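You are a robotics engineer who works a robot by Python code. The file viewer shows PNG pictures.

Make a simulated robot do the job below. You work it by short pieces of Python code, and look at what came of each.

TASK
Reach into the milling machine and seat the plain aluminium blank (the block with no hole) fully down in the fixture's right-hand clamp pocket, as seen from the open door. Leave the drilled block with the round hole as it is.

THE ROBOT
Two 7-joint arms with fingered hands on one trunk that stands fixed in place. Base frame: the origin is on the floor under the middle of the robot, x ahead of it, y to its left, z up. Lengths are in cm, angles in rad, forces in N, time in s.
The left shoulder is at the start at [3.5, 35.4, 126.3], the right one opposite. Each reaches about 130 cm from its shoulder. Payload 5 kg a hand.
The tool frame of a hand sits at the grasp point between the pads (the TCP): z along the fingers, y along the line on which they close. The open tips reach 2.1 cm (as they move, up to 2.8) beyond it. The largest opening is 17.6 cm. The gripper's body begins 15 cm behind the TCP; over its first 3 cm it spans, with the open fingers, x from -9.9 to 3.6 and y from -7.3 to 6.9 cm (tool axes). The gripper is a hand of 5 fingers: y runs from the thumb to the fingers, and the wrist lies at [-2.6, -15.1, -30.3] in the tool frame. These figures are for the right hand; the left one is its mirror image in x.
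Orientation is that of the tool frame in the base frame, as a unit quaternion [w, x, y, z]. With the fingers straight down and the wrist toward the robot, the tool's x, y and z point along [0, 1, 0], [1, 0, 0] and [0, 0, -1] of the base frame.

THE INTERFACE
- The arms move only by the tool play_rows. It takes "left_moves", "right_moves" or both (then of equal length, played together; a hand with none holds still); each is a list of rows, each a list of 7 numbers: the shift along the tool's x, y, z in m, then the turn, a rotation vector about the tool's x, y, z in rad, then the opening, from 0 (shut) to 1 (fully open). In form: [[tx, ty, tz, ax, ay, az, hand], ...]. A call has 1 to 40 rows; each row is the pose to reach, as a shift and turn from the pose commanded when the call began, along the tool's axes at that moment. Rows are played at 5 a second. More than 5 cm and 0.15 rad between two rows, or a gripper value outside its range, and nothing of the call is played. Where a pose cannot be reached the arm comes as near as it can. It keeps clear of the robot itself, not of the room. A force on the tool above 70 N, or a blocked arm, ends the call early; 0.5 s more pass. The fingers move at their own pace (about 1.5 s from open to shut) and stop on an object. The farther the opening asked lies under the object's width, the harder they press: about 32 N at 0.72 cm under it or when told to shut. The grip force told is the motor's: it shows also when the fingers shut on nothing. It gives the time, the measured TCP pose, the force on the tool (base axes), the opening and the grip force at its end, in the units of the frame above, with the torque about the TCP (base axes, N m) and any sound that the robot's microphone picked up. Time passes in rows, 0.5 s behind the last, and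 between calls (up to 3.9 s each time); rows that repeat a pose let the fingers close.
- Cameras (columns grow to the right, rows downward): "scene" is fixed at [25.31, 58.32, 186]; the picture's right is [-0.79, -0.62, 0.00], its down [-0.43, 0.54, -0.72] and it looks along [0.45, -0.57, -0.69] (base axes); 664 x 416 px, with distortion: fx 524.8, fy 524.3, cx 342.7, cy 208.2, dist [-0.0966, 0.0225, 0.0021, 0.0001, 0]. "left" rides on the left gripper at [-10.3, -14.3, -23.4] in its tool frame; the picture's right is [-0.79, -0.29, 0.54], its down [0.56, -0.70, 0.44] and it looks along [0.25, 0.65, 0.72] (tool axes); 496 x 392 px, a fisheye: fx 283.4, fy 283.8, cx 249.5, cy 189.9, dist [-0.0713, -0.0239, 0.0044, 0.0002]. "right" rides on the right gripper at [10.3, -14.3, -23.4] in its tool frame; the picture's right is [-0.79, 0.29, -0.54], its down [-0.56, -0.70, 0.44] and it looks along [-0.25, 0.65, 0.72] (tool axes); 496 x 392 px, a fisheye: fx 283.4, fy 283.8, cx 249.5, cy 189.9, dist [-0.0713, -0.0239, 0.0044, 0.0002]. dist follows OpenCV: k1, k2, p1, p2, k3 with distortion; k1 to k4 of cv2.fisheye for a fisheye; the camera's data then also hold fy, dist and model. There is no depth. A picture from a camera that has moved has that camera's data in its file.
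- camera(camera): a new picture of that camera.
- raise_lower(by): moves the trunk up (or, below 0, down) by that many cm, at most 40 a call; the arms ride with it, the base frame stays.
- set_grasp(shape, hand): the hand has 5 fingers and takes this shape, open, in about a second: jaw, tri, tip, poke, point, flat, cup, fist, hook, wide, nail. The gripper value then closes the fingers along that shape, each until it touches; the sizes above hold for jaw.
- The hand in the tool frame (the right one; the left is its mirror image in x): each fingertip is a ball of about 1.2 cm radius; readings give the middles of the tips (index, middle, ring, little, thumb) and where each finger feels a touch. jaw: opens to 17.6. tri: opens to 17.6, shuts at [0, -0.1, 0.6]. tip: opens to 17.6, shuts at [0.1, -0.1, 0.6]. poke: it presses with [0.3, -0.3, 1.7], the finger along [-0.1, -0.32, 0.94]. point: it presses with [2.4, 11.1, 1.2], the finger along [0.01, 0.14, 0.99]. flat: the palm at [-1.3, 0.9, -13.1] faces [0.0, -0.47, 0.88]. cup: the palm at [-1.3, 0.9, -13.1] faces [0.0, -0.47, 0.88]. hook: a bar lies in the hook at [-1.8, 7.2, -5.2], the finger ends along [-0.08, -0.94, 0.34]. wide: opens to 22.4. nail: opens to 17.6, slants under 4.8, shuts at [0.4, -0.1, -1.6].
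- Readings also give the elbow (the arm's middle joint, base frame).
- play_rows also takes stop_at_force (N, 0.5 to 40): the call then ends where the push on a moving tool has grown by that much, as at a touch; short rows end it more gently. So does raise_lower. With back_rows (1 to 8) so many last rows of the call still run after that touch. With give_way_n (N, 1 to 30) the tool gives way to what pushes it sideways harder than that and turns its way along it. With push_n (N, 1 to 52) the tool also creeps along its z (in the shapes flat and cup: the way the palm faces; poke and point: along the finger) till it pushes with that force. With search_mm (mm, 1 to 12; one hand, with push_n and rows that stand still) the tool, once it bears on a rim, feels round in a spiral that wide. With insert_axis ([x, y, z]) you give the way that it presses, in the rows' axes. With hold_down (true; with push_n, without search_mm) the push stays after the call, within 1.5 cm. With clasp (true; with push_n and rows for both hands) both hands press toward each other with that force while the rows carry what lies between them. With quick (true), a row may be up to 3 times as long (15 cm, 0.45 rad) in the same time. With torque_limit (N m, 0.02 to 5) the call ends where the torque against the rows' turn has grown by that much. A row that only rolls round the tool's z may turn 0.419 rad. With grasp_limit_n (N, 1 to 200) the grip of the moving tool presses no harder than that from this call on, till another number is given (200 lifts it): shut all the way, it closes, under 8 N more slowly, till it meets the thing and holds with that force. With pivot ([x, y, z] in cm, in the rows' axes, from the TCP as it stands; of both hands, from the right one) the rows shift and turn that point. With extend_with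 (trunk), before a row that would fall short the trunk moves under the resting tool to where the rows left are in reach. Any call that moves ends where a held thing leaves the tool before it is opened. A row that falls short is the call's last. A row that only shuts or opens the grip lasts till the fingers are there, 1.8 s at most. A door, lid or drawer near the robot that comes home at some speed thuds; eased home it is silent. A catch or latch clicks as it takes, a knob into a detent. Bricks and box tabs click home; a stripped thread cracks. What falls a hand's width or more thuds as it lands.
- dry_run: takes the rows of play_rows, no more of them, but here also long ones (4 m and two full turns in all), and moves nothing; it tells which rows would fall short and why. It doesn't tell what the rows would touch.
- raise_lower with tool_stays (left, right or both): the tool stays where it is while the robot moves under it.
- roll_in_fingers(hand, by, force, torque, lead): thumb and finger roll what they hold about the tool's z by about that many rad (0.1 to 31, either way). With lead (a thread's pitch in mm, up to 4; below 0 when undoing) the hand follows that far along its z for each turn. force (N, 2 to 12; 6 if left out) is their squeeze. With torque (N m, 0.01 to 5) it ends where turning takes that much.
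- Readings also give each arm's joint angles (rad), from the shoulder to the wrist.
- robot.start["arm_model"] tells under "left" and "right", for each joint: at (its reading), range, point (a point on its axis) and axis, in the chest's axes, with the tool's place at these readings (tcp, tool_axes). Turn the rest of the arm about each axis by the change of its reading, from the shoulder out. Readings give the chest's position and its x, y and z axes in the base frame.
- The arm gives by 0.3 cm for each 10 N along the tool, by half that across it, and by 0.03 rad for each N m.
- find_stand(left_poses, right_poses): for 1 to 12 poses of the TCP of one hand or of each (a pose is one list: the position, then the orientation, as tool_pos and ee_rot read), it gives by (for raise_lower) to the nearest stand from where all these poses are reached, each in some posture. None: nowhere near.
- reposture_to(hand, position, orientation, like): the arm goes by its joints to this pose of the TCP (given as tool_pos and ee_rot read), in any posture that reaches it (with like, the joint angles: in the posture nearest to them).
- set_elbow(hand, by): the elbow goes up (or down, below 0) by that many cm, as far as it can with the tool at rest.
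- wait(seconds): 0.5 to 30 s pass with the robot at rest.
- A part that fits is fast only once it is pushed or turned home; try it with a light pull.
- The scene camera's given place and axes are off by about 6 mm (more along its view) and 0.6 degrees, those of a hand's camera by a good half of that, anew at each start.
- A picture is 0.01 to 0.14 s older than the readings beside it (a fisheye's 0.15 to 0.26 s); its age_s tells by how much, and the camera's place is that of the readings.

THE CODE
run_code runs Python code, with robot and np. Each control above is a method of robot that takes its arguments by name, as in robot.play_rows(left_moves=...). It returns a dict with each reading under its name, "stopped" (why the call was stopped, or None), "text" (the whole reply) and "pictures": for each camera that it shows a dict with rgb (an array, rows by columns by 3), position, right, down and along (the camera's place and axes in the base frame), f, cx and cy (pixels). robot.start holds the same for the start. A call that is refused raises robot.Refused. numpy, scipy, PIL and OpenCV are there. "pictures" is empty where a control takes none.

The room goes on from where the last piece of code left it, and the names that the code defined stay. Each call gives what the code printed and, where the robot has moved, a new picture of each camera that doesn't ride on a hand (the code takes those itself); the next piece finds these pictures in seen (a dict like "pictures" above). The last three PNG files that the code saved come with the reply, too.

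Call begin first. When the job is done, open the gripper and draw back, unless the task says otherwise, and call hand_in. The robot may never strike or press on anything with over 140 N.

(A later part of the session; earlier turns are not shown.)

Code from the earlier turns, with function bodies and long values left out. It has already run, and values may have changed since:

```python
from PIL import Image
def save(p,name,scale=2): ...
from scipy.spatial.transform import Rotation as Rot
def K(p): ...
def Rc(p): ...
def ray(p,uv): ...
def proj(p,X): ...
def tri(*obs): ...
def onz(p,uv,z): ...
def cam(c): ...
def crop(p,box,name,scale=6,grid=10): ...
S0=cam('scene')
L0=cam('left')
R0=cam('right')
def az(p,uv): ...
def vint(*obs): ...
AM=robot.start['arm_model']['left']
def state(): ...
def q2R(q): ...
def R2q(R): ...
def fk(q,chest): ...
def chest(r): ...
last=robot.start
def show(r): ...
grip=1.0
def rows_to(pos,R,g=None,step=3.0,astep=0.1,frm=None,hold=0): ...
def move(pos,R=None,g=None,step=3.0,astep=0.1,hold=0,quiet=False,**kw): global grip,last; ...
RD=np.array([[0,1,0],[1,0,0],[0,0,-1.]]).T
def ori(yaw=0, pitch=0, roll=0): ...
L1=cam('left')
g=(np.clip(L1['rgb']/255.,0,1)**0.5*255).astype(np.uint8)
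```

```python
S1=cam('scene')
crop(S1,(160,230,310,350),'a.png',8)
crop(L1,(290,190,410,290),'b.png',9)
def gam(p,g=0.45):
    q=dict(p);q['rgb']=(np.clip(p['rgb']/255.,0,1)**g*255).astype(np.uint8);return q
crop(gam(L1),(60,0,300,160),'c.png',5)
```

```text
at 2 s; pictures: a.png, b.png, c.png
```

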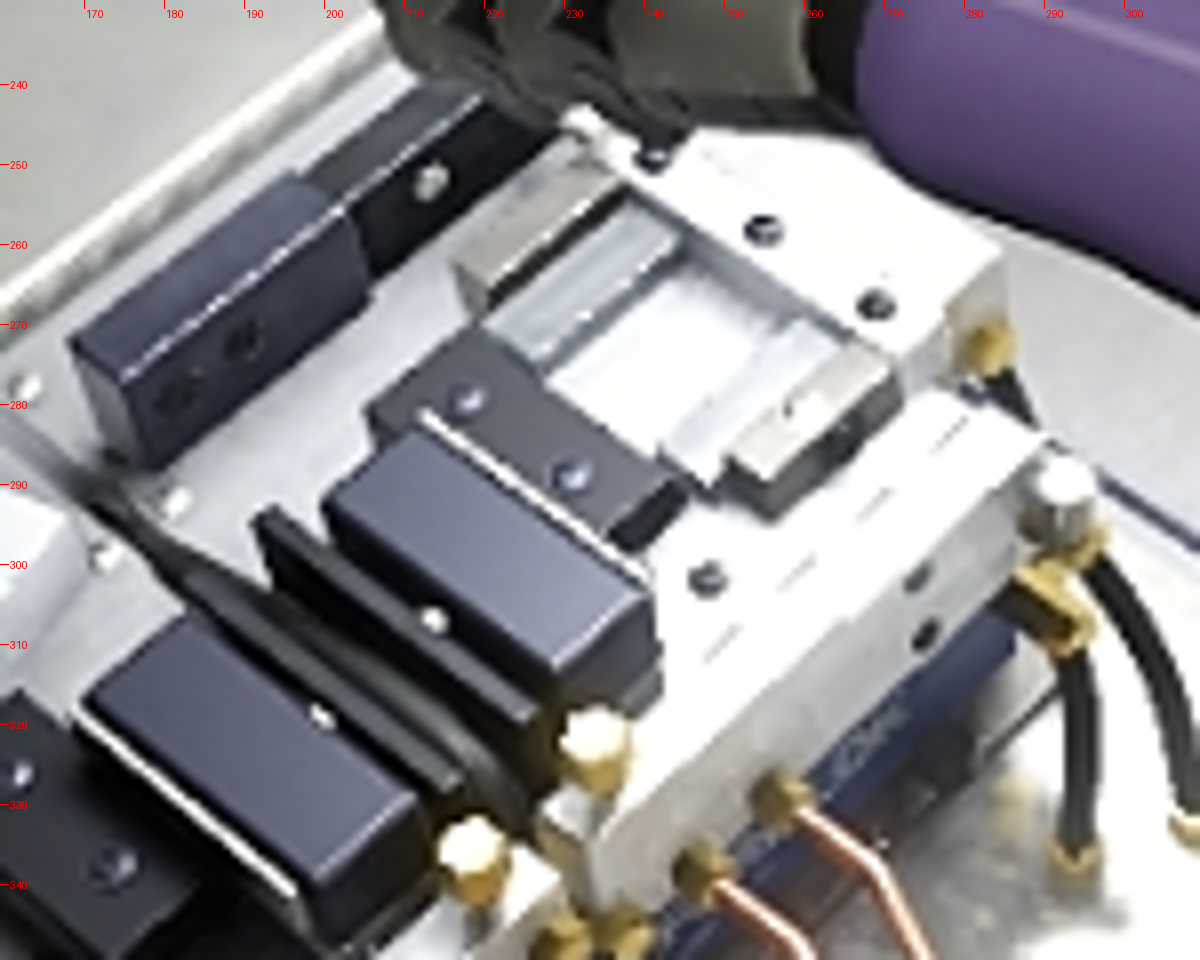

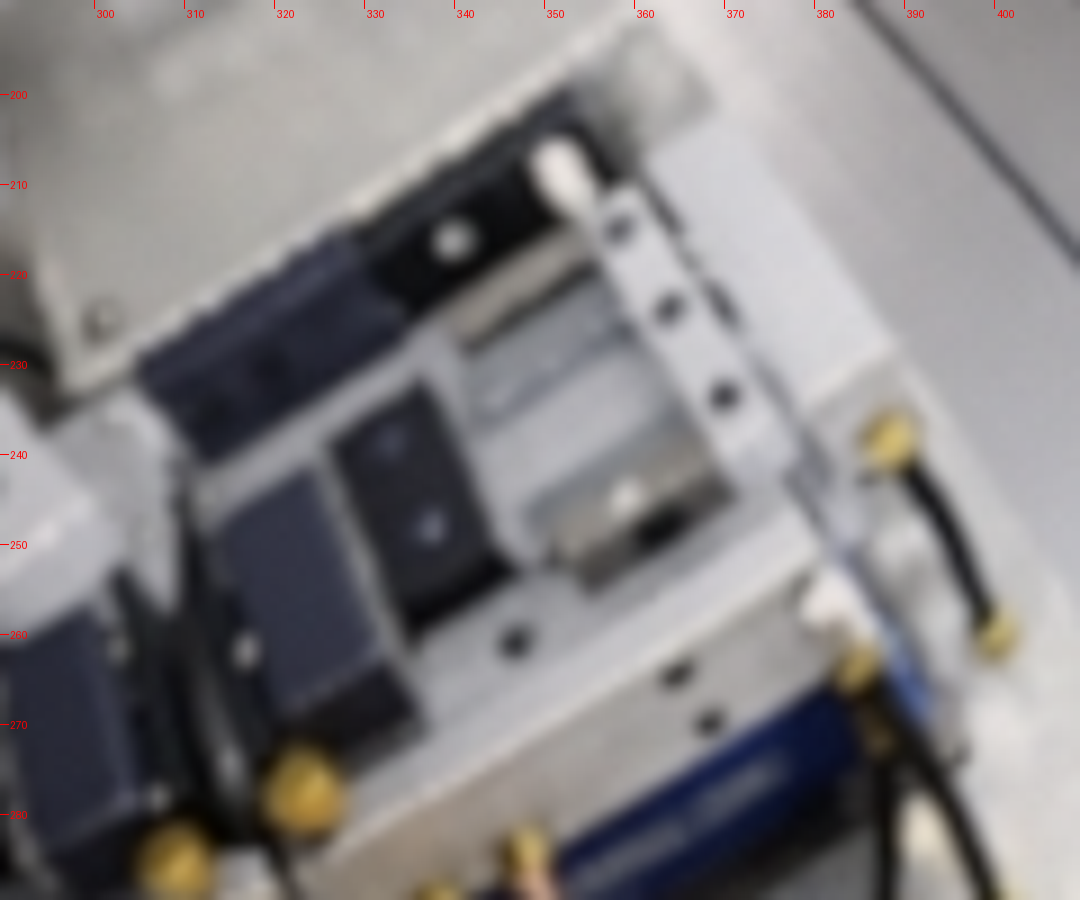

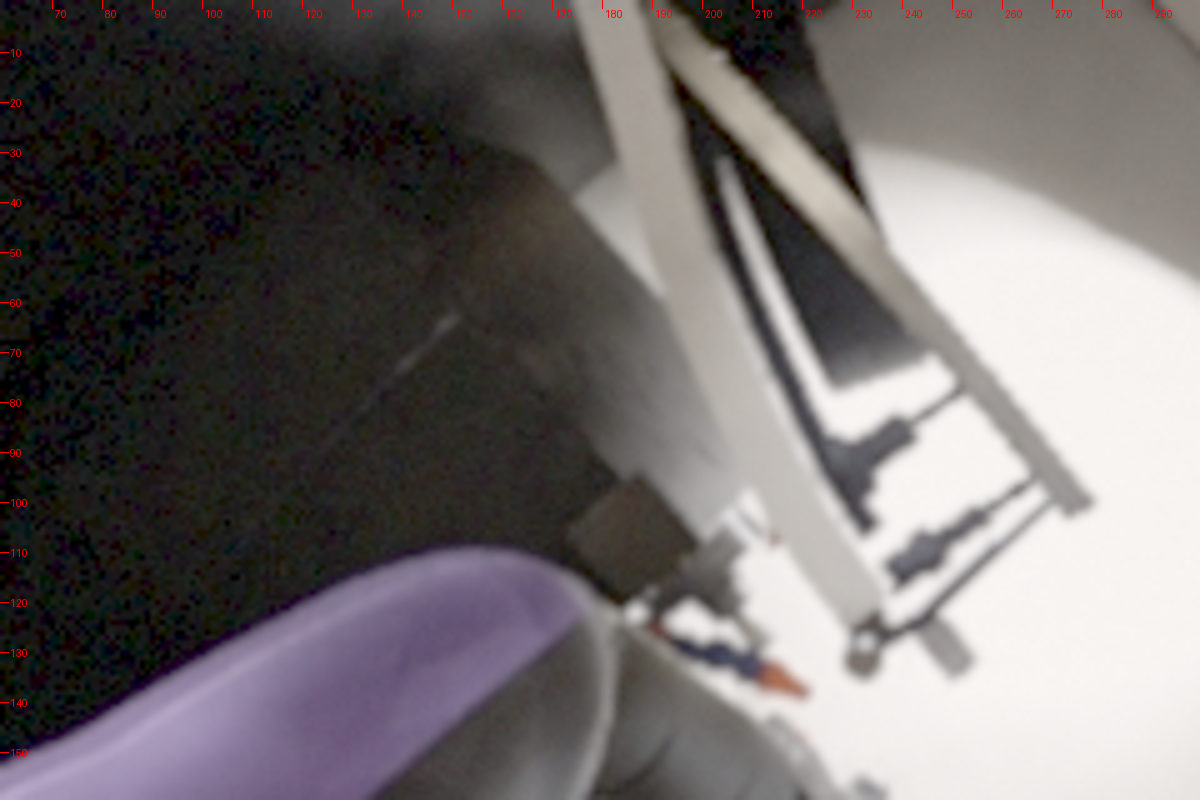

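```python
print('knob',tri((S0,(75,124)),(L1,(232,131)),(L0,(196,20))))
print('tab',tri((S0,(104,135)),(L1,(251,132)),(L0,(218,21))))
print('bar end',tri((S0,(138,89)),(L1,(270,101))))
print('nozzle',tri((S0,(19,129)),(L0,(176,32)),(L1,(221,138))))
print('box',tri((S0,(16,43)),(L1,(187,94.5))),tri((S0,(30,75)),(L1,(198,110))))
print('screws fixed',tri((S1,(241,249)),(L1,(358.3,215)),(L0,(345.6,104))),tri((S1,(254.8,258.2)),(L1,(364,224)),(L0,(355,113))),tri((S1,(268.8,267.6)),(L1,(370,233.5)),(L0,(365.2,123))))
print('screws mov',tri((S1,(218,279.3)),(L1,(333,238.5)),(L0,(322.5,129.3))),tri((S1,(231,288.7)),(L1,(337.3,248)),(L0,(330.5,139.3))))
print('base screw',tri((S1,(248,301.8)),(L1,(346.7,260.8)),(L0,(343.2,152.8))))
print('brass',tri((S1,(234,322.5)),(L1,(323.3,277.5)),(L0,(323,171))))
print('back screw',tri((S1,(213.3,252)),(L1,(339.6,216)),(L0,(323.3,105.5))))
```

```text
knob (array([100.42,  31.2 , 139.98]), [0.34, 0.15, 0.43])
tab (array([ 99.21,  27.69, 136.76]), [0.71, 0.38, 0.44])
bar end (array([100.74,  18.88, 140.02]), [0.18, 0.18])
nozzle (array([109.28,  36.93, 138.7 ]), [0.46, 0.6, 0.36])
box (array([101.95,  34.3 , 154.54]), [0.12, 0.12]) (array([101.34,  34.53, 149.62]), [0.03, 0.03])
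screws fixed (array([ 83.47,  16.68, 109.33]), [0.28, 0.03, 0.3]) (array([ 79.7 ,  16.64, 109.2 ]), [0.25, 0.05, 0.31]) (array([ 76.  ,  16.58, 109.03]), [0.22, 0.06, 0.27])
screws mov (array([ 81.25,  24.74, 109.38]), [0.21, 0.03, 0.23]) (array([ 77.77,  24.73, 109.22]), [0.13, 0.05, 0.18])
base screw (array([ 74.22,  24.18, 107.57]), [0.09, 0.08, 0.17])
brass (array([ 71.47,  29.86, 109.94]), [0.05, 0.24, 0.29])
back screw (array([ 86.85,  20.86, 109.73]), [0.26, 0.05, 0.27])
at 2 s; pictures: none, as the robot has not moved
```

```python
from scipy.optimize import least_squares
# calibrate tool offset of the model
pts,tcp,TR=fk(last['left_joint angles'],chest(last))
Rm=q2R(last['left_ee_rot'])
off=TR.T@(np.array(last['left_tool_pos'])-tcp); Roff=TR.T@Rm
print(off,Rot.from_matrix(Roff).as_rotvec())
lo=np.array(AM['range'])[:,0];hi=np.array(AM['range'])[:,1]
def fk2(q,ch):
    pts,t,R=fk(q,ch);return pts,t+R@off,R@Roff
def ik(pos,R,elb,q0=None,ch=None,w=0.02):
    ch=ch or chest(last)
    q0=np.clip(np.array(last['left_joint angles'] if q0 is None else q0),lo+.03,hi-.03)
    def f(q):
        pts,t,Rq=fk2(q,ch)
        return np.r_[t-pos,30*Rot.from_matrix(R.T@Rq).as_rotvec(),w*(pts[3]-elb)]
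    s=least_squares(f,q0,bounds=(lo+.02,hi-.02))
    pts,t,Rq=fk2(s.x,ch)
    return s.x,pts,np.linalg.norm(s.fun[:6])
np.set_printoptions(precision=2,suppress=True,linewidth=150)
for pos,R in [([53,28,138],ori(0,25)),([65,28,128],ori(0,0)),([80,20.5,111],ori(0,0)),([99,24,111],ori(0,0)),([111,24.5,111],ori(-11,30)),([111,24.5,111],ori(-11,10,25))]:
    for elb in [(30,35,200),(30,70,190),(30,90,140)]:
        q,pts,e=ik(np.array(pos,float),R,np.array(elb))
        print(pos,'err',round(e,2),'q',q,'elbow',pts[3],'wrist',pts[5])
```

```text
[-0.02612288  1.36151296  1.56458573] [ 0.01452374 -0.0017281   0.00156069]
[53, 28, 138] err 0.04 q [ 0.43  2.55  0.5   2.45  1.71 -0.77  1.42] elbow [ -8.62  62.02 167.04] wrist [ 24.36  30.53 159.51]
[53, 28, 138] err 0.03 q [-0.08  2.19  1.11  2.45  1.55 -1.31  1.46] elbow [  9.63  74.29 157.35] wrist [ 24.34  30.53 159.51]
[53, 28, 138] err 0.01 q [-0.92  2.18  2.03  2.45  1.42 -1.81  1.41] elbow [ 28.64  74.37 145.32] wrist [ 24.34  30.59 159.5 ]
[65, 28, 128] err 0.01 q [-0.14  2.55  0.63  2.06  1.94 -0.93  1.06] elbow [ 14.85  61.68 167.48] wrist [ 48.11  30.57 159.6 ]
[65, 28, 128] err 0.01 q [-0.14  2.54  0.64  2.06  1.94 -0.93  1.06] elbow [ 14.98  61.85 167.34] wrist [ 48.11  30.57 159.6 ]
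[65, 28, 128] err 0.01 q [-0.98  2.26  1.7   2.06  1.51 -1.64  1.17] elbow [ 33.17  71.57 144.29] wrist [ 48.1   30.59 159.59]
[80, 20.5, 111] err 0.04 q [-0.83  2.55  1.03  1.87  1.42 -1.07  1.31] elbow [ 38.13  60.86 152.1 ] wrist [ 63.08  23.13 142.6 ]
[80, 20.5, 111] err 0.04 q [-0.83  2.55  1.03  1.87  1.42 -1.07  1.31] elbow [ 38.14  60.86 152.09] wrist [ 63.08  23.12 142.6 ]
[80, 20.5, 111] err 0.02 q [-1.13  2.46  1.43  1.87  1.26 -1.34  1.24] elbow [ 41.82  64.1  141.1 ] wrist [ 63.1  23.1 142.6]
[99, 24, 111] err 3.23 q [-1.13  2.55  1.28  1.44  1.36 -1.03  0.95] elbow [ 44.11  60.55 141.46] wrist [ 78.77  29.98 141.43]
[99, 24, 111] err 3.23 q [-1.13  2.55  1.28  1.44  1.36 -1.03  0.95] elbow [ 44.11  60.55 141.46] wrist [ 78.77  29.98 141.43]
[99, 24, 111] err 3.23 q [-1.13  2.55  1.28  1.44  1.36 -1.03  0.95] elbow [ 44.11  60.55 141.46] wrist [ 78.77  29.98 141.43]
[111, 24.5, 111] err 1.52 q [-1.13  2.55  1.02  1.44  0.66 -0.49  1.44] elbow [ 44.23  60.87 140.58] wrist [ 80.47  34.29 129.79]
[111, 24.5, 111] err 1.52 q [-1.13  2.55  1.02  1.44  0.66 -0.49  1.44] elbow [ 44.23  60.87 140.58] wrist [ 80.47  34.29 129.79]
[111, 24.5, 111] err 1.52 q [-1.13  2.55  1.02  1.44  0.66 -0.49  1.44] elbow [ 44.23  60.87 140.58] wrist [ 80.47  34.29 129.79]
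[111, 24.5, 111] err 10.37 q [-1.13  2.55  1.17  1.49  0.92 -0.84  0.89] elbow [ 44.18  60.67 141.07] wrist [ 78.34  30.02 135.59]
[111, 24.5, 111] err 10.37 q [-1.13  2.55  1.17  1.49  0.92 -0.84  0.89] elbow [ 44.18  60.67 141.07] wrist [ 78.34  30.02 135.59]
[111, 24.5, 111] err 10.37 q [-1.13  2.55  1.17  1.49  0.92 -0.84  0.89] elbow [ 44.18  60.67 141.07] wrist [ 78.34  30.02 135.58]
at 2 s; pictures: none, as the robot has not moved
```

```python
rng=np.random.default_rng(0)
def multi(pos,R,elb,n=25,ch=None):
    out=[]
    for i in range(n):
        q,pts,e=ik(np.array(pos,float),R,np.array(elb,float),rng.uniform(lo,hi),ch)
        if e<0.3 and not any(np.abs(q-o[0]).max()<0.15 for o in out): out.append((q,pts))
    return out
for pos,R in [([53,28,138],ori(0,25)),([80,20.5,111],ori(0,0)),([99,24,111],ori(0,0)),([111,24.5,111],ori(-11,30))]:
    for elb in [(30,45,200),(30,50,80)]:
        for q,pts in multi(pos,R,elb):
            print(pos,elb,'q',q,'elbow',pts[3],'wrist',pts[5])
print(robot.find_stand(left_poses=[[80,20.5,111]+R2q(ori(0,0)),[111,24.5,111]+R2q(ori(-11,30))])['text'])
print(robot.find_stand(left_poses=[[80,20.5,111]+R2q(ori(0,0)),[111,24.5,111]+R2q(ori(-11,0))])['text'])
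```

```text
[53, 28, 138] (30, 45, 200) q [ 0.37  2.47  0.58  2.45 -1.47  0.86 -1.7 ] elbow [ -5.89  64.9  165.75] wrist [ 24.35  30.51 159.5 ]
[53, 28, 138] (30, 45, 200) q [ 2.95  0.98 -1.91  2.45 -1.61  1.38 -1.68] elbow [ 12.39  74.98 155.77] wrist [ 24.34  30.49 159.5 ]
[53, 28, 138] (30, 45, 200) q [ 0.37  2.47  0.58  2.45  1.67 -0.86  1.44] elbow [ -5.91  64.89 165.75] wrist [ 24.36  30.52 159.51]
[53, 28, 138] (30, 45, 200) q [ 2.95  0.98 -1.91  2.45  1.53 -1.38  1.46] elbow [ 12.39  74.99 155.76] wrist [ 24.35  30.5  159.51]
[53, 28, 138] (30, 50, 80) q [-1.13  2.27  2.27  2.45  1.36 -1.98  1.38] elbow [ 34.48  71.84 141.29] wrist [ 24.34  30.58 159.5 ]
[53, 28, 138] (30, 50, 80) q [ 1.99  0.86 -0.85  2.46  1.36 -1.99  1.38] elbow [ 34.92  71.62 140.89] wrist [ 24.35  30.64 159.48]
[53, 28, 138] (30, 50, 80) q [-1.13  2.27  2.27  2.45 -1.78  1.98 -1.76] elbow [ 34.48  71.83 141.29] wrist [ 24.33  30.57 159.49]
[53, 28, 138] (30, 50, 80) q [ 1.99  0.86 -0.85  2.46 -1.78  1.99 -1.76] elbow [ 34.92  71.61 140.9 ] wrist [ 24.35  30.63 159.47]
[80, 20.5, 111] (30, 45, 200) q [ 2.61  0.34 -2.55  1.87 -1.46  0.68 -1.82] elbow [ 32.68  50.29 164.26] wrist [ 63.09  23.05 142.6 ]
[80, 20.5, 111] (30, 45, 200) q [ 2.61  0.34 -2.55  1.87  1.68 -0.68  1.32] elbow [ 32.68  50.3  164.26] wrist [ 63.1   23.06 142.61]
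[80, 20.5, 111] (30, 45, 200) q [-0.83  2.55  1.03  1.87 -1.72  1.07 -1.83] elbow [ 38.13  60.86 152.09] wrist [ 63.07  23.12 142.59]
[80, 20.5, 111] (30, 45, 200) q [-0.83  2.55  1.03  1.87  1.42 -1.07  1.31] elbow [ 38.13  60.86 152.1 ] wrist [ 63.08  23.13 142.6 ]
[80, 20.5, 111] (30, 50, 80) q [ 1.22  0.4  -0.66  1.87 -2.48  1.99 -2.34] elbow [ 47.75  52.59 110.46] wrist [ 63.09  23.09 142.57]
[80, 20.5, 111] (30, 50, 80) q [-1.13  2.46  1.43  1.87 -1.88  1.34 -1.9 ] elbow [ 41.83  64.08 141.1 ] wrist [ 63.1   23.07 142.59]
[80, 20.5, 111] (30, 50, 80) q [ 1.22  0.4  -0.66  1.87  0.66 -1.99  0.8 ] elbow [ 47.75  52.59 110.45] wrist [ 63.09  23.11 142.57]
[80, 20.5, 111] (30, 50, 80) q [-1.13  2.46  1.43  1.87  1.26 -1.34  1.24] elbow [ 41.83  64.09 141.1 ] wrist [ 63.1   23.08 142.6 ]
[99, 24, 111] (30, 45, 200) q [ 2.34  0.26 -2.55  1.31  2.   -0.68  0.82] elbow [ 42.44  46.22 155.96] wrist [ 82.08  26.57 142.6 ]
[99, 24, 111] (30, 45, 200) q [ 1.25 -0.38  0.36  1.3   2.63  1.71  2.92] elbow [ 48.31  18.06 112.37] wrist [ 82.18  26.58 142.65]
[99, 24, 111] (30, 45, 200) q [ 2.34  0.26 -2.55  1.31 -1.14  0.68 -2.32] elbow [ 42.44  46.21 155.96] wrist [ 82.08  26.56 142.6 ]
[99, 24, 111] (30, 45, 200) q [ 1.25 -0.38  0.36  1.3  -0.51 -1.71 -0.22] elbow [ 48.3   18.06 112.37] wrist [ 82.17  26.59 142.64]
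[99, 24, 111] (30, 50, 80) q [ 1.25  0.13 -0.38  1.31 -2.84  1.77 -2.81] elbow [ 50.98  40.52 111.35] wrist [ 82.07  26.57 142.57]
[99, 24, 111] (30, 50, 80) q [ 1.23 -0.32  0.26  1.31  2.73  1.74  2.98] elbow [ 48.82  20.75 111.01] wrist [ 82.08  26.58 142.58]
[99, 24, 111] (30, 50, 80) q [ 1.24  0.09 -0.32  1.31  0.23 -1.78  0.29] elbow [ 50.92  38.72 110.66] wrist [ 82.07  26.59 142.57]
[111, 24.5, 111] (30, 45, 200) q [ 2.21  0.38 -2.55  1.4  -2.65  0.34 -1.15] elbow [ 44.54  51.94 149.84] wrist [ 81.61  32.82 129.93]
[111, 24.5, 111] (30, 45, 200) q [ 2.21  0.38 -2.55  1.4   0.49 -0.34  1.99] elbow [ 44.54  51.94 149.84] wrist [ 81.61  32.81 129.94]
[111, 24.5, 111] (30, 50, 80) q [ 1.03  0.17 -0.27  1.4   0.3  -1.12  0.1 ] elbow [ 46.39  42.68 101.61] wrist [ 81.6   32.84 129.89]
[111, 24.5, 111] (30, 50, 80) q [ 1.05  0.21 -0.34  1.4  -2.81  1.11 -2.98] elbow [ 46.43  44.8  102.4 ] wrist [ 81.6   32.82 129.9 ]
by: 0.0
by: None
at 2 s; pictures: scene
```

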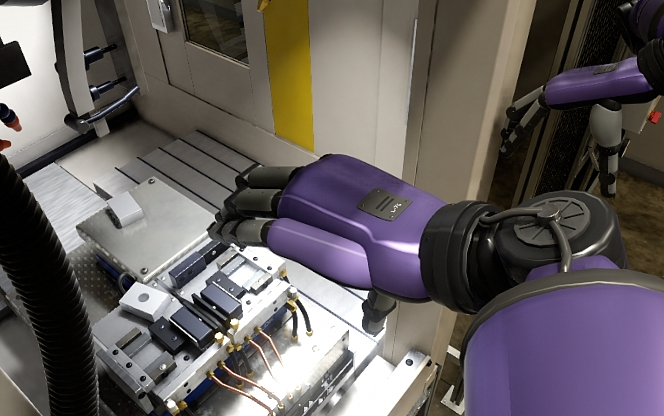

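```python
for uv in [(92,257),(145,292)]: print('wall foot',onz(R0,uv,0))
print('wall knob',tri((R0,(107,97)),(S1,(503,135))))
for pos,R in [([40,35,130],ori(60,10)),([38,38,132],ori(75,15)),([36,40,132],ori(85,15))]:
    print(robot.dry_run(left_moves=rows_to(pos,R))['text'])
    q,pts,e=ik(np.array(pos,float),R,np.array(last['left_elbow']));print(q,pts[3],pts[5],e)
```

```text
wall foot [58.06 -1.79  0.  ]
wall foot [ 58.05 -35.91   0.  ]
wall knob (array([ 42.98,  -8.29, 135.62]), [4.55, 4.55])
every row is in reach
left fingertips at the last pose, as now bent (base frame): [[45.8, 43.1, 131.4], [43.2, 44.6, 131.3], [40.7, 46.1, 132.0], [37.9, 46.7, 135.1], [34.9, 26.5, 128.0]]
[-0.17  2.55  1.16  2.36  2.12 -1.91  2.37] [ 14.77  60.69 168.12] [ 26.71  17.15 158.2 ] 0.020671611106898156
left hand would fall short: row 14 (row 14: joint 2, 6 at its end (1 is at the shoulder); short by 0.6 cm and 0.052 rad; the last pose is in reach with the trunk moved by 5.0 cm; with extend_with the robot looks for a place from which the rows are in reach)
left fingertips at the last pose, as now bent (base frame): [[41.5, 47.2, 134.2], [38.6, 48.0, 134.1], [35.8, 48.7, 134.8], [32.9, 48.3, 137.8], [35.3, 28.7, 129.2]]
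[-0.1   2.55  1.07  2.35  2.18 -1.99  2.5 ] [ 12.18  60.81 168.66] [ 27.83  18.4  159.06] 2.6705842361704337
left hand would fall short: row 13, 14, 15 (row 13: joint 2, 6 at its end (1 is at the shoulder); short by 0.7 cm and 0.052 rad; the last pose is in reach with the trunk moved by 5.0 cm; with extend_with the robot looks for a place from which the rows are in reach)
left fingertips at the last pose, as now bent (base frame): [[37.8, 49.7, 134.2], [34.8, 50.0, 134.1], [32.0, 50.2, 134.8], [29.2, 49.3, 137.8], [35.0, 30.4, 129.2]]
[-0.04  2.55  0.96  2.34  2.26 -1.99  2.58] [  9.69  60.98 168.99] [ 29.13  20.21 159.18] 3.7665743172825334
at 2 s; pictures: scene
```

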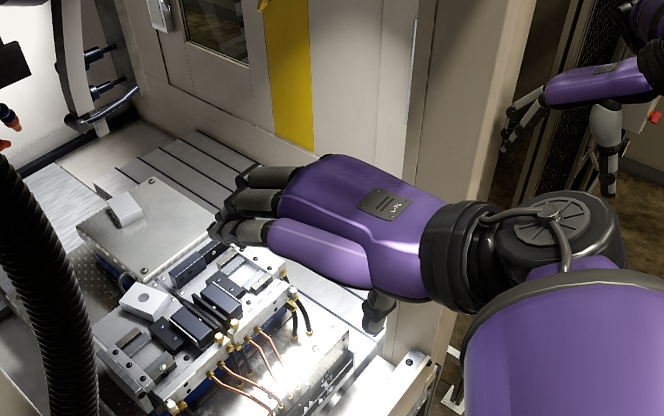

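```python
move([40,35,130],ori(60,10))
L2=cam('left');save(gam(L2,0.7),'a.png',2.5)
```

```text
t 5.0 stop None pos [39.82, 35.08, 130.2] rot [0.025, 0.261, 0.961, 0.085] F [0.8, 0.7, 0.4] T [-0.02, -0.01, -0.02] gap 17.6 grip 0.0
   elbow [8.78, 60.52, 169.44] q [-0.014, 2.553, 1.026, 2.407, 2.135, -1.794, 2.304] chest [3.3, 0.07, 126.34] right [39.52, -26.13, 125.51]
   > left joints allow a turn about the tool's z of: [4.538, -0.175]
at 5 s; pictures: scene, a.png
```

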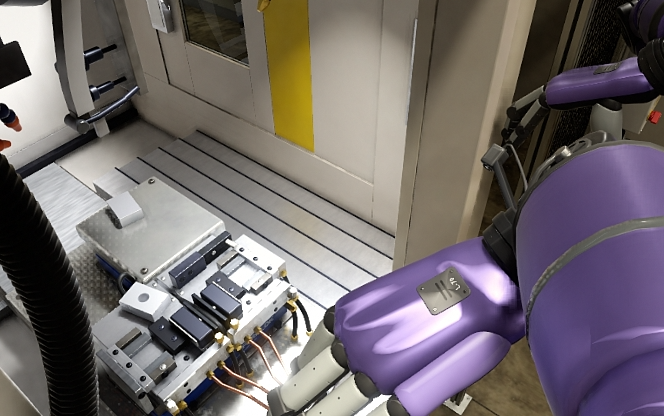

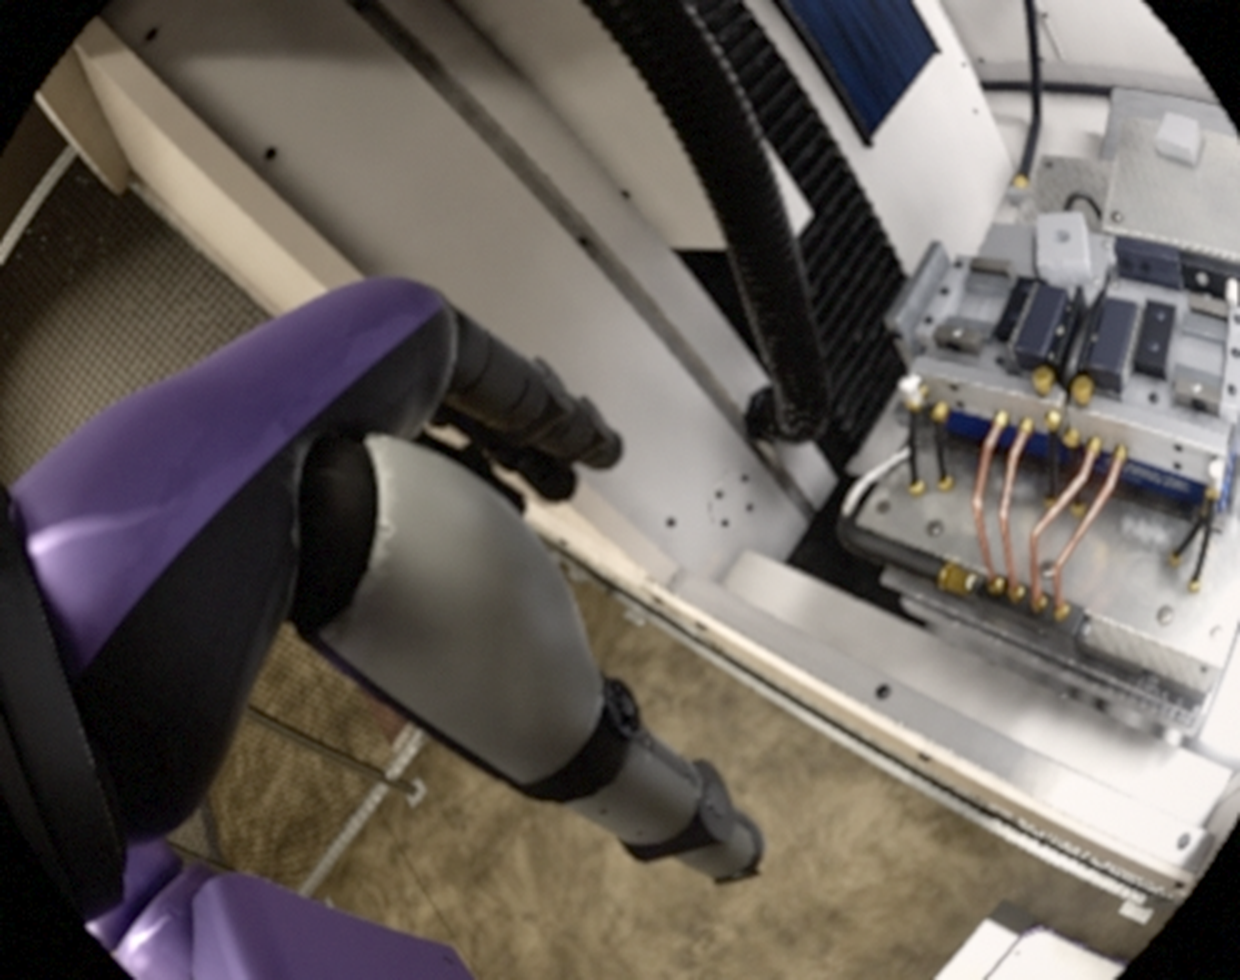

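```python
S2=cam('scene')
for uv in [(168,292),(150,320),(122,358),(166,318),(254,246),(455,364)]: print('floor',uv,onz(L2,uv,0))
for uv in [(16,38),(48,76),(52,70),(30,8),(140,112),(54,75),(115,125),(30,60),(2,100),(270,226),(220,195),(255,232)]:
    o,d=ray(L2,uv); print(uv,d,'az',az(L2,uv)[1], 'at y=60',o+d*(60-o[1])/d[1])
print(L2['position'])
print('jamb',vint((L2,(140,112)),(L0,(150,362))),vint((L2,(115,125)),(L0,(150,376))))
print('jamb foot',tri((L2,(271,229)),(L0,(233,362))))
crop(gam(L2,0.6),(0,0,200,200),'a.png',5)
```

```text
floor (168, 292) [-39.17 221.91   0.  ]
floor (150, 320) [-74.83 218.37   0.  ]
floor (122, 358) [-139.18  218.11    0.  ]
floor (166, 318) [-56.46 200.98   0.  ]
floor (254, 246) [ 43.94 168.42   0.  ]
floor (455, 364) [44.34 -5.51  0.  ]
(16, 38) [0.02 0.89 0.45] az [0.02 1.  ] at y=60 [ 40.42  60.   173.76]
(48, 76) [0.01 0.98 0.22] az [0.01 1.  ] at y=60 [ 40.12  60.   161.18]
(52, 70) [0.04 0.97 0.22] az [0.04 1.  ] at y=60 [ 41.24  60.   161.32]
(30, 8) [0.11 0.86 0.49] az [0.13 0.99] at y=60 [ 45.58  60.   176.94]
(140, 112) [ 0.14  0.98 -0.15] az [0.14 0.99] at y=60 [ 46.07  60.   143.67]
(54, 75) [0.03 0.98 0.2 ] az [0.03 1.  ] at y=60 [ 40.91  60.   160.31]
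(115, 125) [ 0.05  0.99 -0.11] az [0.05 1.  ] at y=60 [ 41.8   60.   145.58]
(30, 60) [0.   0.94 0.33] az [0.01 1.  ] at y=60 [ 39.78  60.   166.75]
(2, 100) [-0.16  0.93  0.33] az [-0.17  0.99] at y=60 [ 31.83  60.   166.84]
(270, 226) [ 0.11  0.71 -0.7 ] az [0.15 0.99] at y=60 [ 46.69  60.   105.69]
(220, 195) [ 0.09  0.84 -0.54] az [0.11 0.99] at y=60 [ 44.65  60.   121.47]
(255, 232) [ 0.06  0.73 -0.68] az [0.09 1.  ] at y=60 [ 43.46  60.   108.37]
[ 39.55  14.2  150.86]
jamb [47.  66.8] [41.1 45. ]
jamb foot (array([49.08, 76.44, 88.43]), [0.32, 0.32])
at 5 s; pictures: a.png
```

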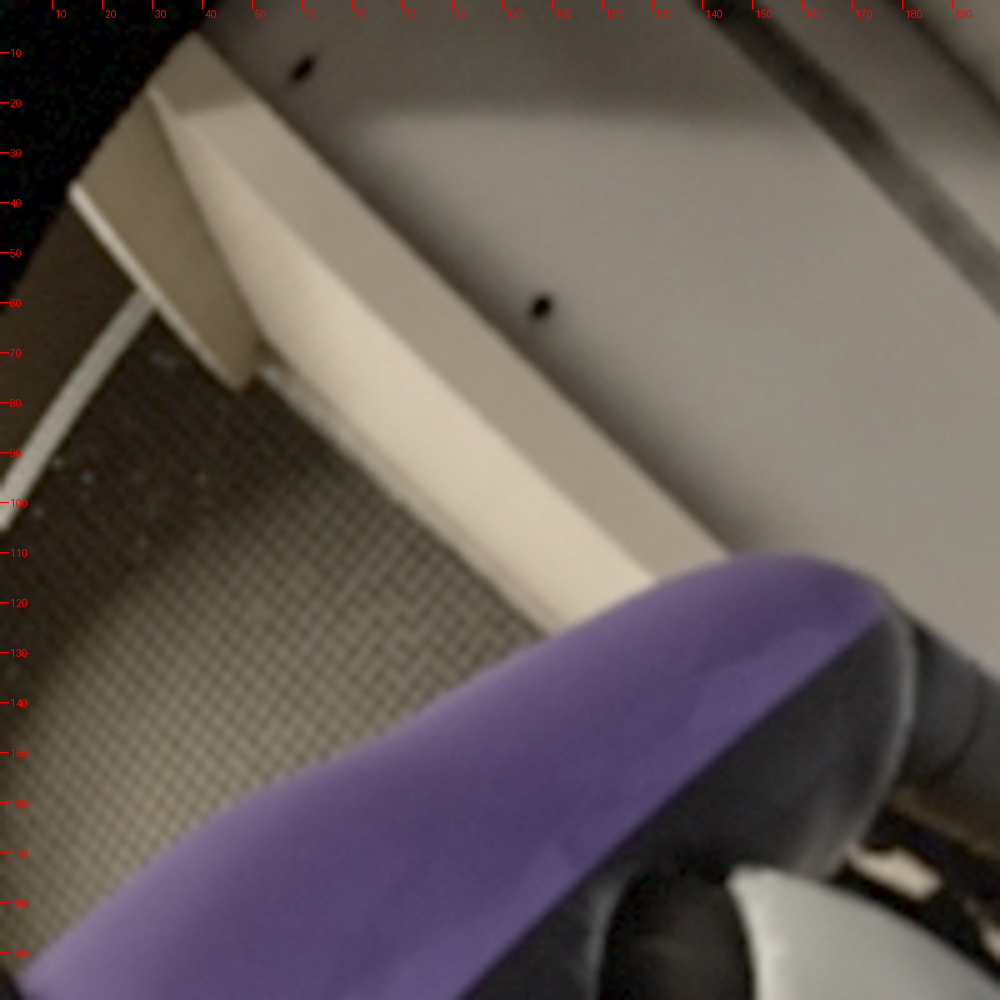

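```python
HAND=np.array([[-1,10,.6,2],[2,10,.7,2],[4.8,10,0,2],[7.5,9.8,-3,2],[0,-10.2,.4,2],[-1,10,-6,2.5],[7.5,9,-8,2.5],[-1,6,-13,3],[7.5,5,-14,3],[3,5,-13,3],[0,-9,-6,2.5],[0,-7,-13,3.5],[3,-3,-18,5],[2.6,-9,-22,5],[-10.3,-14.3,-23.4,3.5]])
BOX={'lwall':([40,64,0],[130,200,250]),'rjamb':([43,-9,0],[58,4,250]),'rwall':([56,-60,0],[60,0,250]),'sill':([42,-9,0],[70,80,93]),'fix':([67,8,0],[120,54,112]),'top':([40,-9,180],[70,80,250]),'hose':([66,48.5,90],[82,60,200]),'atc':([97,16,134.5],[150,34,220]),'head':([92,34,134],[130,70,220]),'body':([-20,-20,60],[17,20,175])}
def spheres(q,ch):
    pts,t,R=fk2(q,ch);S=[]
    for a in (0.5,0.75,1): S.append([*(pts[1]*(1-a)+pts[3]*a),8])
    for a in (0.25,0.5,0.75): S.append([*(pts[3]*(1-a)+pts[5]*a),7])
    S.append([*pts[5],8.5])
    for h in HAND: S.append([*(t+R@h[:3]),h[3]])
    return np.array(S)
def clear(q,ch,boxes=None):
    S=spheres(q,ch);out={}
    for k,(a,b) in BOX.items():
        if boxes and k not in boxes: continue
        d=np.maximum(np.array(a)-S[:,:3],S[:,:3]-np.array(b))
        dist=np.linalg.norm(np.maximum(d,0),axis=1)+np.minimum(d.max(1),0)-S[:,3]
        out[k]=dist
    return out
def report(qs,ch,n=4):
    for i in range(len(qs)-1):
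        for a in np.arange(n+(i==len(qs)-2))/n:
            q=qs[i]*(1-a)+qs[i+1]*a;c=clear(q,ch);k=min(c,key=lambda k:c[k].min())
            pts,t,R=fk2(q,ch)
            print(i,a,'elb',pts[3].round(),'wr',pts[5].round(),'tcp',t.round(),'z',R[:,2],k,int(c[k].argmin()),round(c[k].min(),1))
ch=chest(last);q0=np.array(last['left_joint angles'])
qA=np.array([0.1,2.1,0.9,2.4,1.7,-1.6,1.5])
qB=np.array([0.3,1.57,0.6,2.4,1.4,-1.6,1.0])
qC=np.array([0.6,1.0,0.1,2.4,1.2,-1.6,0.9])
qD=np.array([0.6,0.6,-0.2,2.4,0.9,-1.6,0.7])
report([q0,qA,qB,qC,qD],ch,2)
```

```text
0 0.0 elb [  9.  61. 169.] wr [ 25.  19. 158.] tcp [ 39.  37. 129.] z [ 0.1   0.14 -0.99] body 6 -0.3
0 0.5 elb [  6.  70. 163.] wr [ 25.  28. 161.] tcp [ 44.  39. 132.] z [ 0.14  0.07 -0.99] body 6 2.9
1 0.0 elb [  5.  77. 154.] wr [ 25.  37. 162.] tcp [ 49.  43. 136.] z [ 0.24  0.07 -0.97] hose 7 6.0
1 0.5 elb [  4.  83. 142.] wr [ 27.  47. 159.] tcp [ 51.  51. 134.] z [ 0.27  0.04 -0.96] lwall 13 1.2
2 0.0 elb [  6.  85. 129.] wr [ 29.  54. 154.] tcp [ 54.  55. 129.] z [ 0.29  0.   -0.96] lwall 13 -2.8
2 0.5 elb [ 12.  84. 116.] wr [ 33.  57. 146.] tcp [ 58.  51. 121.] z [ 0.25 -0.19 -0.95] hose 7 -3.8
3 0.0 elb [ 20.  78. 105.] wr [ 39.  53. 140.] tcp [ 62.  40. 115.] z [ 0.2  -0.35 -0.92] hose 13 -3.8
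3 0.5 elb [25. 71. 98.] wr [ 43.  47. 133.] tcp [ 64.  31. 109.] z [ 0.15 -0.37 -0.92] fix 9 -4.9
3 1.0 elb [28. 63. 92.] wr [ 45.  40. 129.] tcp [ 64.  21. 104.] z [ 0.12 -0.39 -0.91] fix 9 -9.0
at 5 s; pictures: none, as the robot has not moved
```

```python
def plan(q0,ch,endcost,N=6,margin=9,init=None,sub=2):
    def unpack(x): return np.vstack([q0,x.reshape(N,7)])
    def f(x):
        Q=unpack(x);r=[(np.diff(Q,axis=0)*3).ravel()]
        for i in range(N):
            for a in np.arange(1,sub+1)/sub:
                q=Q[i]*(1-a)+Q[i+1]*a
                c=clear(q,ch)
                for k,v in c.items(): r.append(np.maximum(0,(margin if k!='body' else 2)-v)*0.7)
        r.append(endcost(Q[-1]))
        return np.concatenate(r)
    L=np.tile(lo+.12,N);H=np.tile(hi-.12,N)
    s=least_squares(f,np.clip(init.ravel(),L+1e-3,H-1e-3),bounds=(L,H),max_nfev=40)
    return unpack(s.x)
def endc(q):
    pts,t,R=fk2(q,ch)
    return np.r_[10*(q[1]-0.8),6*(q[0]-0.8),0.1*(t-np.array([55,30,125])),2*Rot.from_matrix(ori(-10,20).T@R).as_rotvec()]
init=np.array([q0+(np.array([0.8,0.8,0.0,2.38,1.0,-1.6,1.0])-q0)*k/6 for k in range(1,7)])
import time;t0=time.time()
Q=plan(q0,ch,endc,init=init);print(time.time()-t0);print(Q);report(Q,ch,2)
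```

```text
13.315165996551514
[[-0.01  2.55  1.03  2.41  2.13 -1.79  2.3 ]
 [ 0.07  2.26  0.9   2.38  2.16 -1.75  2.08]
 [ 0.21  2.    0.86  2.38  2.19 -1.72  1.86]
 [ 0.36  1.74  0.81  2.39  2.21 -1.68  1.64]
 [ 0.5   1.47  0.75  2.39  2.19 -1.68  1.41]
 [ 0.63  1.2   0.69  2.39  2.13 -1.71  1.2 ]
 [ 0.74  0.93  0.64  2.39  2.03 -1.77  0.98]]
0 0.0 elb [  9.  61. 169.] wr [ 25.  19. 158.] tcp [ 39.  37. 129.] z [ 0.1   0.14 -0.99] body 6 -0.3
0 0.5 elb [  7.  67. 165.] wr [ 26.  25. 160.] tcp [ 38.  38. 129.] z [ 0.04 -0.   -1.  ] body 6 1.9
1 0.0 elb [  5.  72. 160.] wr [ 27.  31. 162.] tcp [ 38.  39. 129.] z [-0.02 -0.14 -0.99] body 6 6.5
1 0.5 elb [  3.  76. 155.] wr [ 25.  36. 163.] tcp [ 37.  39. 129.] z [-0.03 -0.25 -0.97] lwall 13 9.4
2 0.0 elb [  2.  80. 149.] wr [ 23.  41. 164.] tcp [ 36.  39. 130.] z [-0.04 -0.34 -0.94] lwall 13 9.2
2 0.5 elb [  2.  82. 143.] wr [ 21.  45. 163.] tcp [ 35.  38. 131.] z [-0.05 -0.43 -0.9 ] lwall 15 9.4
3 0.0 elb [  3.  84. 137.] wr [ 19.  49. 163.] tcp [ 34.  38. 132.] z [-0.06 -0.5  -0.86] lwall 15 9.4
3 0.5 elb [  4.  85. 131.] wr [ 19.  53. 161.] tcp [ 33.  38. 133.] z [-0.06 -0.55 -0.83] lwall 15 8.9
4 0.0 elb [  7.  85. 125.] wr [ 18.  57. 160.] tcp [ 33.  37. 133.] z [-0.07 -0.59 -0.81] lwall 15 9.1
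4 0.5 elb [ 10.  85. 120.] wr [ 19.  59. 157.] tcp [ 34.  38. 133.] z [-0.06 -0.61 -0.79] lwall 15 9.1
5 0.0 elb [ 14.  83. 115.] wr [ 20.  61. 155.] tcp [ 34.  37. 133.] z [-0.05 -0.62 -0.78] lwall 19 9.7
5 0.5 elb [ 19.  80. 110.] wr [ 21.  63. 153.] tcp [ 36.  37. 133.] z [-0.03 -0.63 -0.77] lwall 19 8.9
5 1.0 elb [ 23.  77. 106.] wr [ 23.  64. 151.] tcp [ 37.  36. 133.] z [ 0.   -0.65 -0.76] lwall 20 8.5
at 5 s; pictures: none, as the robot has not moved
```

```python
def goq(q):
    global last
    pts,t,R=fk2(q,chest(last))
    last=robot.reposture_to(hand='left',position=[float(v) for v in t],orientation=R2q(R),like=[float(v) for v in q])
    show(last)
    return np.abs(np.array(last['left_joint angles'])-q).max()
for q in Q[1:4]:
    e=goq(q);print('dq',e)
    if e>0.3 or last['stopped']: break
```

```text
t 7.1 stop None pos [37.89, 38.98, 128.67] rot [0.012, 0.294, 0.953, -0.072] F [0.3, -1.5, 0.2] T [0.1, -0.01, -0.02] gap 17.6 grip 0.0
   elbow [4.77, 73.93, 158.33] q [0.087, 2.206, 0.899, 2.417, 2.152, -1.763, 2.096] chest [3.31, 0.03, 126.31] right [39.52, -26.18, 125.5]
dq 0.04986804849978288
t 9.1 stop None pos [35.83, 38.75, 130.17] rot [0.052, 0.393, 0.902, -0.168] F [0.7, -0.4, 0.5] T [-0.03, -0.05, 0.02] gap 17.6 grip 0.0
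   elbow [2.41, 81.12, 147.5] q [0.218, 1.95, 0.862, 2.421, 2.18, -1.728, 1.88] chest [3.23, 0.06, 126.52] right [39.52, -26.13, 125.5]
dq 0.04553256092760849
t 10.7 stop None pos [33.67, 37.59, 132.0] rot [0.111, 0.517, 0.816, -0.235] F [-0.3, 0.9, 0.1] T [-0.03, 0.06, -0.06] gap 17.6 grip 0.1
   elbow [2.53, 84.38, 136.05] q [0.415, 1.709, 0.764, 2.423, 2.217, -1.676, 1.644] chest [3.19, -0.09, 126.39] right [39.59, -26.26, 125.61]
dq 0.05508512214589456
at 11 s; pictures: scene
```

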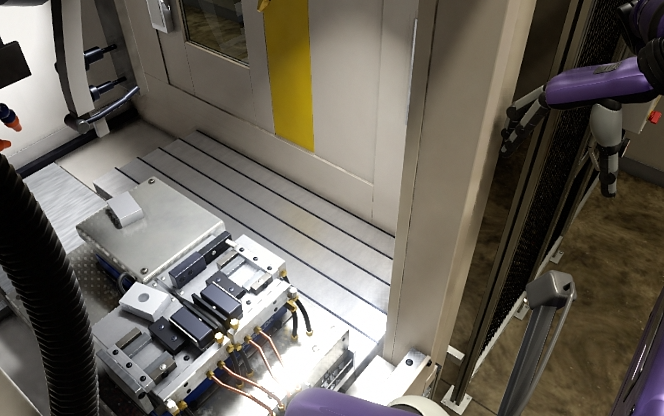

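```python
S3=cam('scene')
for q in Q[4:]:
    e=goq(q);print('dq',e)
    if e>0.3 or last['stopped']: break
else:
    last=robot.raise_lower(by=6);show(last);print(last['chest axes'],last['trunk travel left (down, up)'])
L3=cam('left');save(gam(L3,0.7),'a.png',2)
```

```text
t 15.6 stop None pos [33.02, 37.33, 133.17] rot [0.176, 0.626, 0.715, -0.258] F [-0.1, 0.1, 0.4] T [0.03, -0.03, -0.02] gap 17.6 grip 0.0
   elbow [-14.17, 81.14, 136.59] q [1.286, 1.998, -0.3, 2.424, 2.4, -1.253, 1.065] chest [3.21, -0.04, 126.49] right [39.57, -26.25, 125.61]
dq 1.054073617496495
at 16 s; pictures: scene, a.png
```

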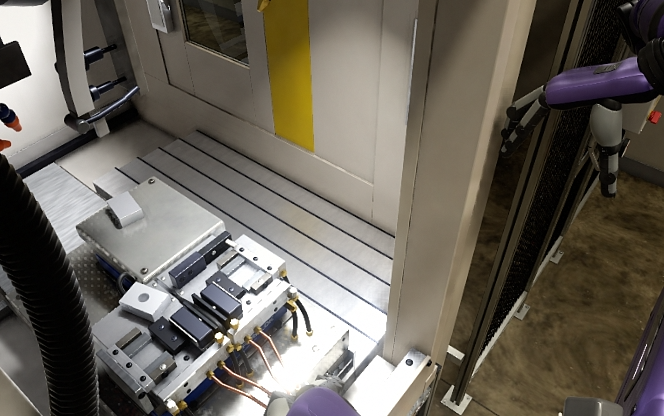

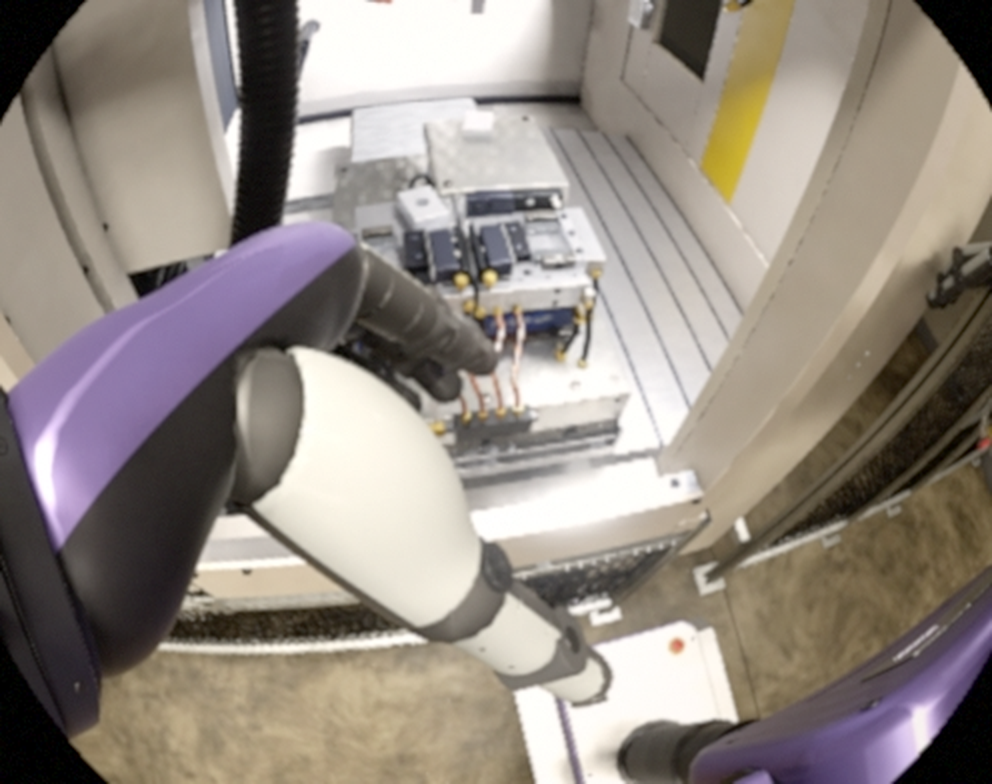

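```python
ch=chest(last);qn=np.array(last['left_joint angles'])
report([qn,Q[5]],ch,4);print();report([qn,Q[6]],ch,4)
```

```text
0 0.0 elb [-14.  81. 136.] wr [ 18.  56. 159.] tcp [ 32.  36. 132.] z [-0.07 -0.59 -0.8 ] lwall 15 10.2
0 0.25 elb [ -5.  84. 135.] wr [ 19.  53. 160.] tcp [ 32.  34. 132.] z [-0.13 -0.5  -0.85] body 11 13.4
0 0.5 elb [  4.  85. 131.] wr [ 20.  53. 160.] tcp [ 32.  33. 133.] z [-0.13 -0.48 -0.87] body 11 13.6
0 0.75 elb [ 10.  85. 124.] wr [ 20.  56. 159.] tcp [ 33.  34. 133.] z [-0.1  -0.52 -0.85] lwall 6 12.9
0 1.0 elb [ 14.  83. 115.] wr [ 19.  61. 155.] tcp [ 34.  37. 133.] z [-0.05 -0.62 -0.78] lwall 19 9.8

0 0.0 elb [-14.  81. 136.] wr [ 18.  56. 159.] tcp [ 32.  36. 132.] z [-0.07 -0.59 -0.8 ] lwall 15 10.2
0 0.25 elb [ -2.  85. 133.] wr [ 20.  53. 159.] tcp [ 32.  34. 132.] z [-0.13 -0.48 -0.87] body 11 13.9
0 0.5 elb [  9.  85. 127.] wr [ 21.  54. 159.] tcp [ 33.  33. 133.] z [-0.11 -0.45 -0.89] lwall 6 12.9
0 0.75 elb [ 18.  82. 117.] wr [ 22.  58. 156.] tcp [ 35.  33. 133.] z [-0.05 -0.52 -0.85] lwall 6 10.7
0 1.0 elb [ 23.  77. 107.] wr [ 23.  64. 151.] tcp [ 37.  36. 133.] z [ 0.   -0.65 -0.76] lwall 2 8.6
at 16 s; pictures: none, as the robot has not moved
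```

```python
e=goq(Q[6]);print('dq',e)
if e<0.3:
    last=robot.raise_lower(by=6);show(last);print(last['chest axes'],last['trunk travel left (down, up)'])
```

```text
t 17.8 stop None pos [36.93, 36.22, 132.86] rot [0.29, 0.789, 0.509, -0.185] F [-0.1, -0.1, 0.3] T [0.02, 0.0, 0.01] gap 17.6 grip 0.1
   elbow [-16.74, 80.59, 133.48] q [1.41, 2.063, -0.712, 2.424, 2.628, -0.874, 0.215] chest [3.21, -0.04, 126.45] right [39.57, -26.25, 125.63]
dq 1.348856564420856
at 18 s; pictures: scene
```

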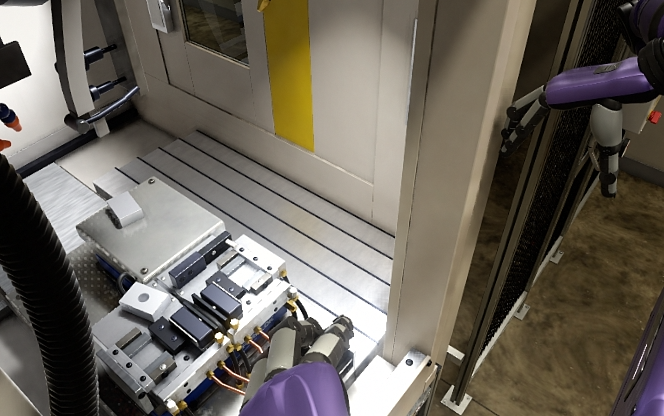

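```python
print(last['text'])
ch=chest(last);qn=np.array(last['left_joint angles'])
pts,t,R=fk2(qn,ch);print(t,last['left_tool_pos'],Rot.from_matrix(R.T@q2R(last['left_ee_rot'])).as_rotvec(),pts[3])
def endc(q):
    pts,t,R=fk2(q,ch)
    return np.r_[10*(q[1]-0.7),6*(q[0]-1.0),20*(q[3]-2.15),0.1*(t-np.array([55,28,130])),2*Rot.from_matrix(ori(-20,30).T@R).as_rotvec()]
init=np.array([qn+(np.array([1.1,0.8,0.0,2.15,1.5,-1.6,0.6])-qn)*k/3 for k in range(1,4)])
Q=plan(qn,ch,endc,N=3,init=init,sub=3);print(Q);report(Q,ch,3)
```

```text
time_s: 17.8
left_tool_pos: [36.93, 36.22, 132.86]
left_ee_rot: [0.29, 0.789, 0.509, -0.185]
left_force: [-0.1, -0.1, 0.3]
left_ft_torque: [0.02, 0.0, 0.01]
left_finger_gap: 17.6
left_grasp_force: 0.1
left_shape: jaw
left_fingertips: [[-1.04, 10.02, 0.65], [1.91, 10.0, 0.73], [4.85, 10.17, 0.02], [7.52, 9.83, -3.19], [-0.05, -10.13, 0.4]]
left_joint angles: [1.41, 2.063, -0.712, 2.424, 2.628, -0.874, 0.215]
left_elbow: [-16.74, 80.59, 133.48]
right_tool_pos: [39.57, -26.25, 125.63]
right_ee_rot: [0.002, 0.708, 0.707, -0.001]
right_force: [0.0, -0.1, -0.1]
right_ft_torque: [-0.02, -0.01, -0.01]
right_finger_gap: 17.57
right_grasp_force: 0.0
right_shape: jaw
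right_fingertips: [[1.05, 10.01, 0.63], [-1.94, 9.94, 0.63], [-4.85, 10.11, 0.07], [-7.53, 9.81, -3.21], [0.08, -10.05, 0.37]]
right_joint angles: [1.983, 0.82, -0.86, 2.534, -1.285, 2.016, -1.438]
right_elbow: [36.43, -70.06, 141.22]
trunk travel left (down, up): [-42.2, 37.9]
chest position: [3.21, -0.04, 126.45]
chest axes: [[0.9974, 0.0, -0.0725], [0.0, 1.0, -0.0001], [0.0725, 0.0001, 0.9974]]
[ 36.29  34.71 132.64] [36.93, 36.22, 132.86] [-0.   -0.   -0.01] [-16.93  80.49 133.78]
[[ 1.41  2.06 -0.71  2.42  2.63 -0.87  0.21]
 [ 1.26  1.73 -0.26  2.36  2.49 -1.12  0.2 ]
 [ 1.09  1.37  0.17  2.28  2.35 -1.38  0.18]
 [ 0.91  1.01  0.59  2.2   2.22 -1.63  0.17]]
0 0.0 elb [-17.  80. 134.] wr [ 22.  62. 151.] tcp [ 36.  35. 133.] z [ 0.   -0.64 -0.77] lwall 6 9.6
0 0.3333333333333333 elb [-12.  82. 134.] wr [ 23.  60. 154.] tcp [ 35.  33. 133.] z [-0.02 -0.55 -0.84] lwall 6 8.9
0 0.6666666666666666 elb [ -7.  84. 133.] wr [ 23.  58. 157.] tcp [ 34.  31. 135.] z [-0.01 -0.47 -0.88] lwall 6 9.2
1 0.0 elb [ -2.  85. 132.] wr [ 23.  56. 159.] tcp [ 33.  31. 136.] z [ 0.02 -0.4  -0.92] lwall 6 10.1
1 0.3333333333333333 elb [  4.  85. 130.] wr [ 23.  56. 160.] tcp [ 33.  31. 137.] z [ 0.06 -0.37 -0.93] lwall 6 10.1
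1 0.6666666666666666 elb [  9.  85. 128.] wr [ 23.  57. 162.] tcp [ 33.  31. 139.] z [ 0.11 -0.37 -0.92] lwall 6 10.0
2 0.0 elb [ 14.  84. 125.] wr [ 23.  59. 162.] tcp [ 33.  32. 141.] z [ 0.17 -0.38 -0.91] lwall 6 9.7
2 0.3333333333333333 elb [ 18.  83. 121.] wr [ 22.  62. 162.] tcp [ 34.  34. 142.] z [ 0.22 -0.42 -0.88] lwall 6 9.4
2 0.6666666666666666 elb [ 21.  81. 117.] wr [ 22.  66. 160.] tcp [ 34.  37. 143.] z [ 0.26 -0.48 -0.84] lwall 6 9.4
2 1.0 elb [ 24.  79. 112.] wr [ 22.  70. 158.] tcp [ 35.  40. 143.] z [ 0.3  -0.54 -0.79] lwall 2 7.7
at 18 s; pictures: none, as the robot has not moved
```

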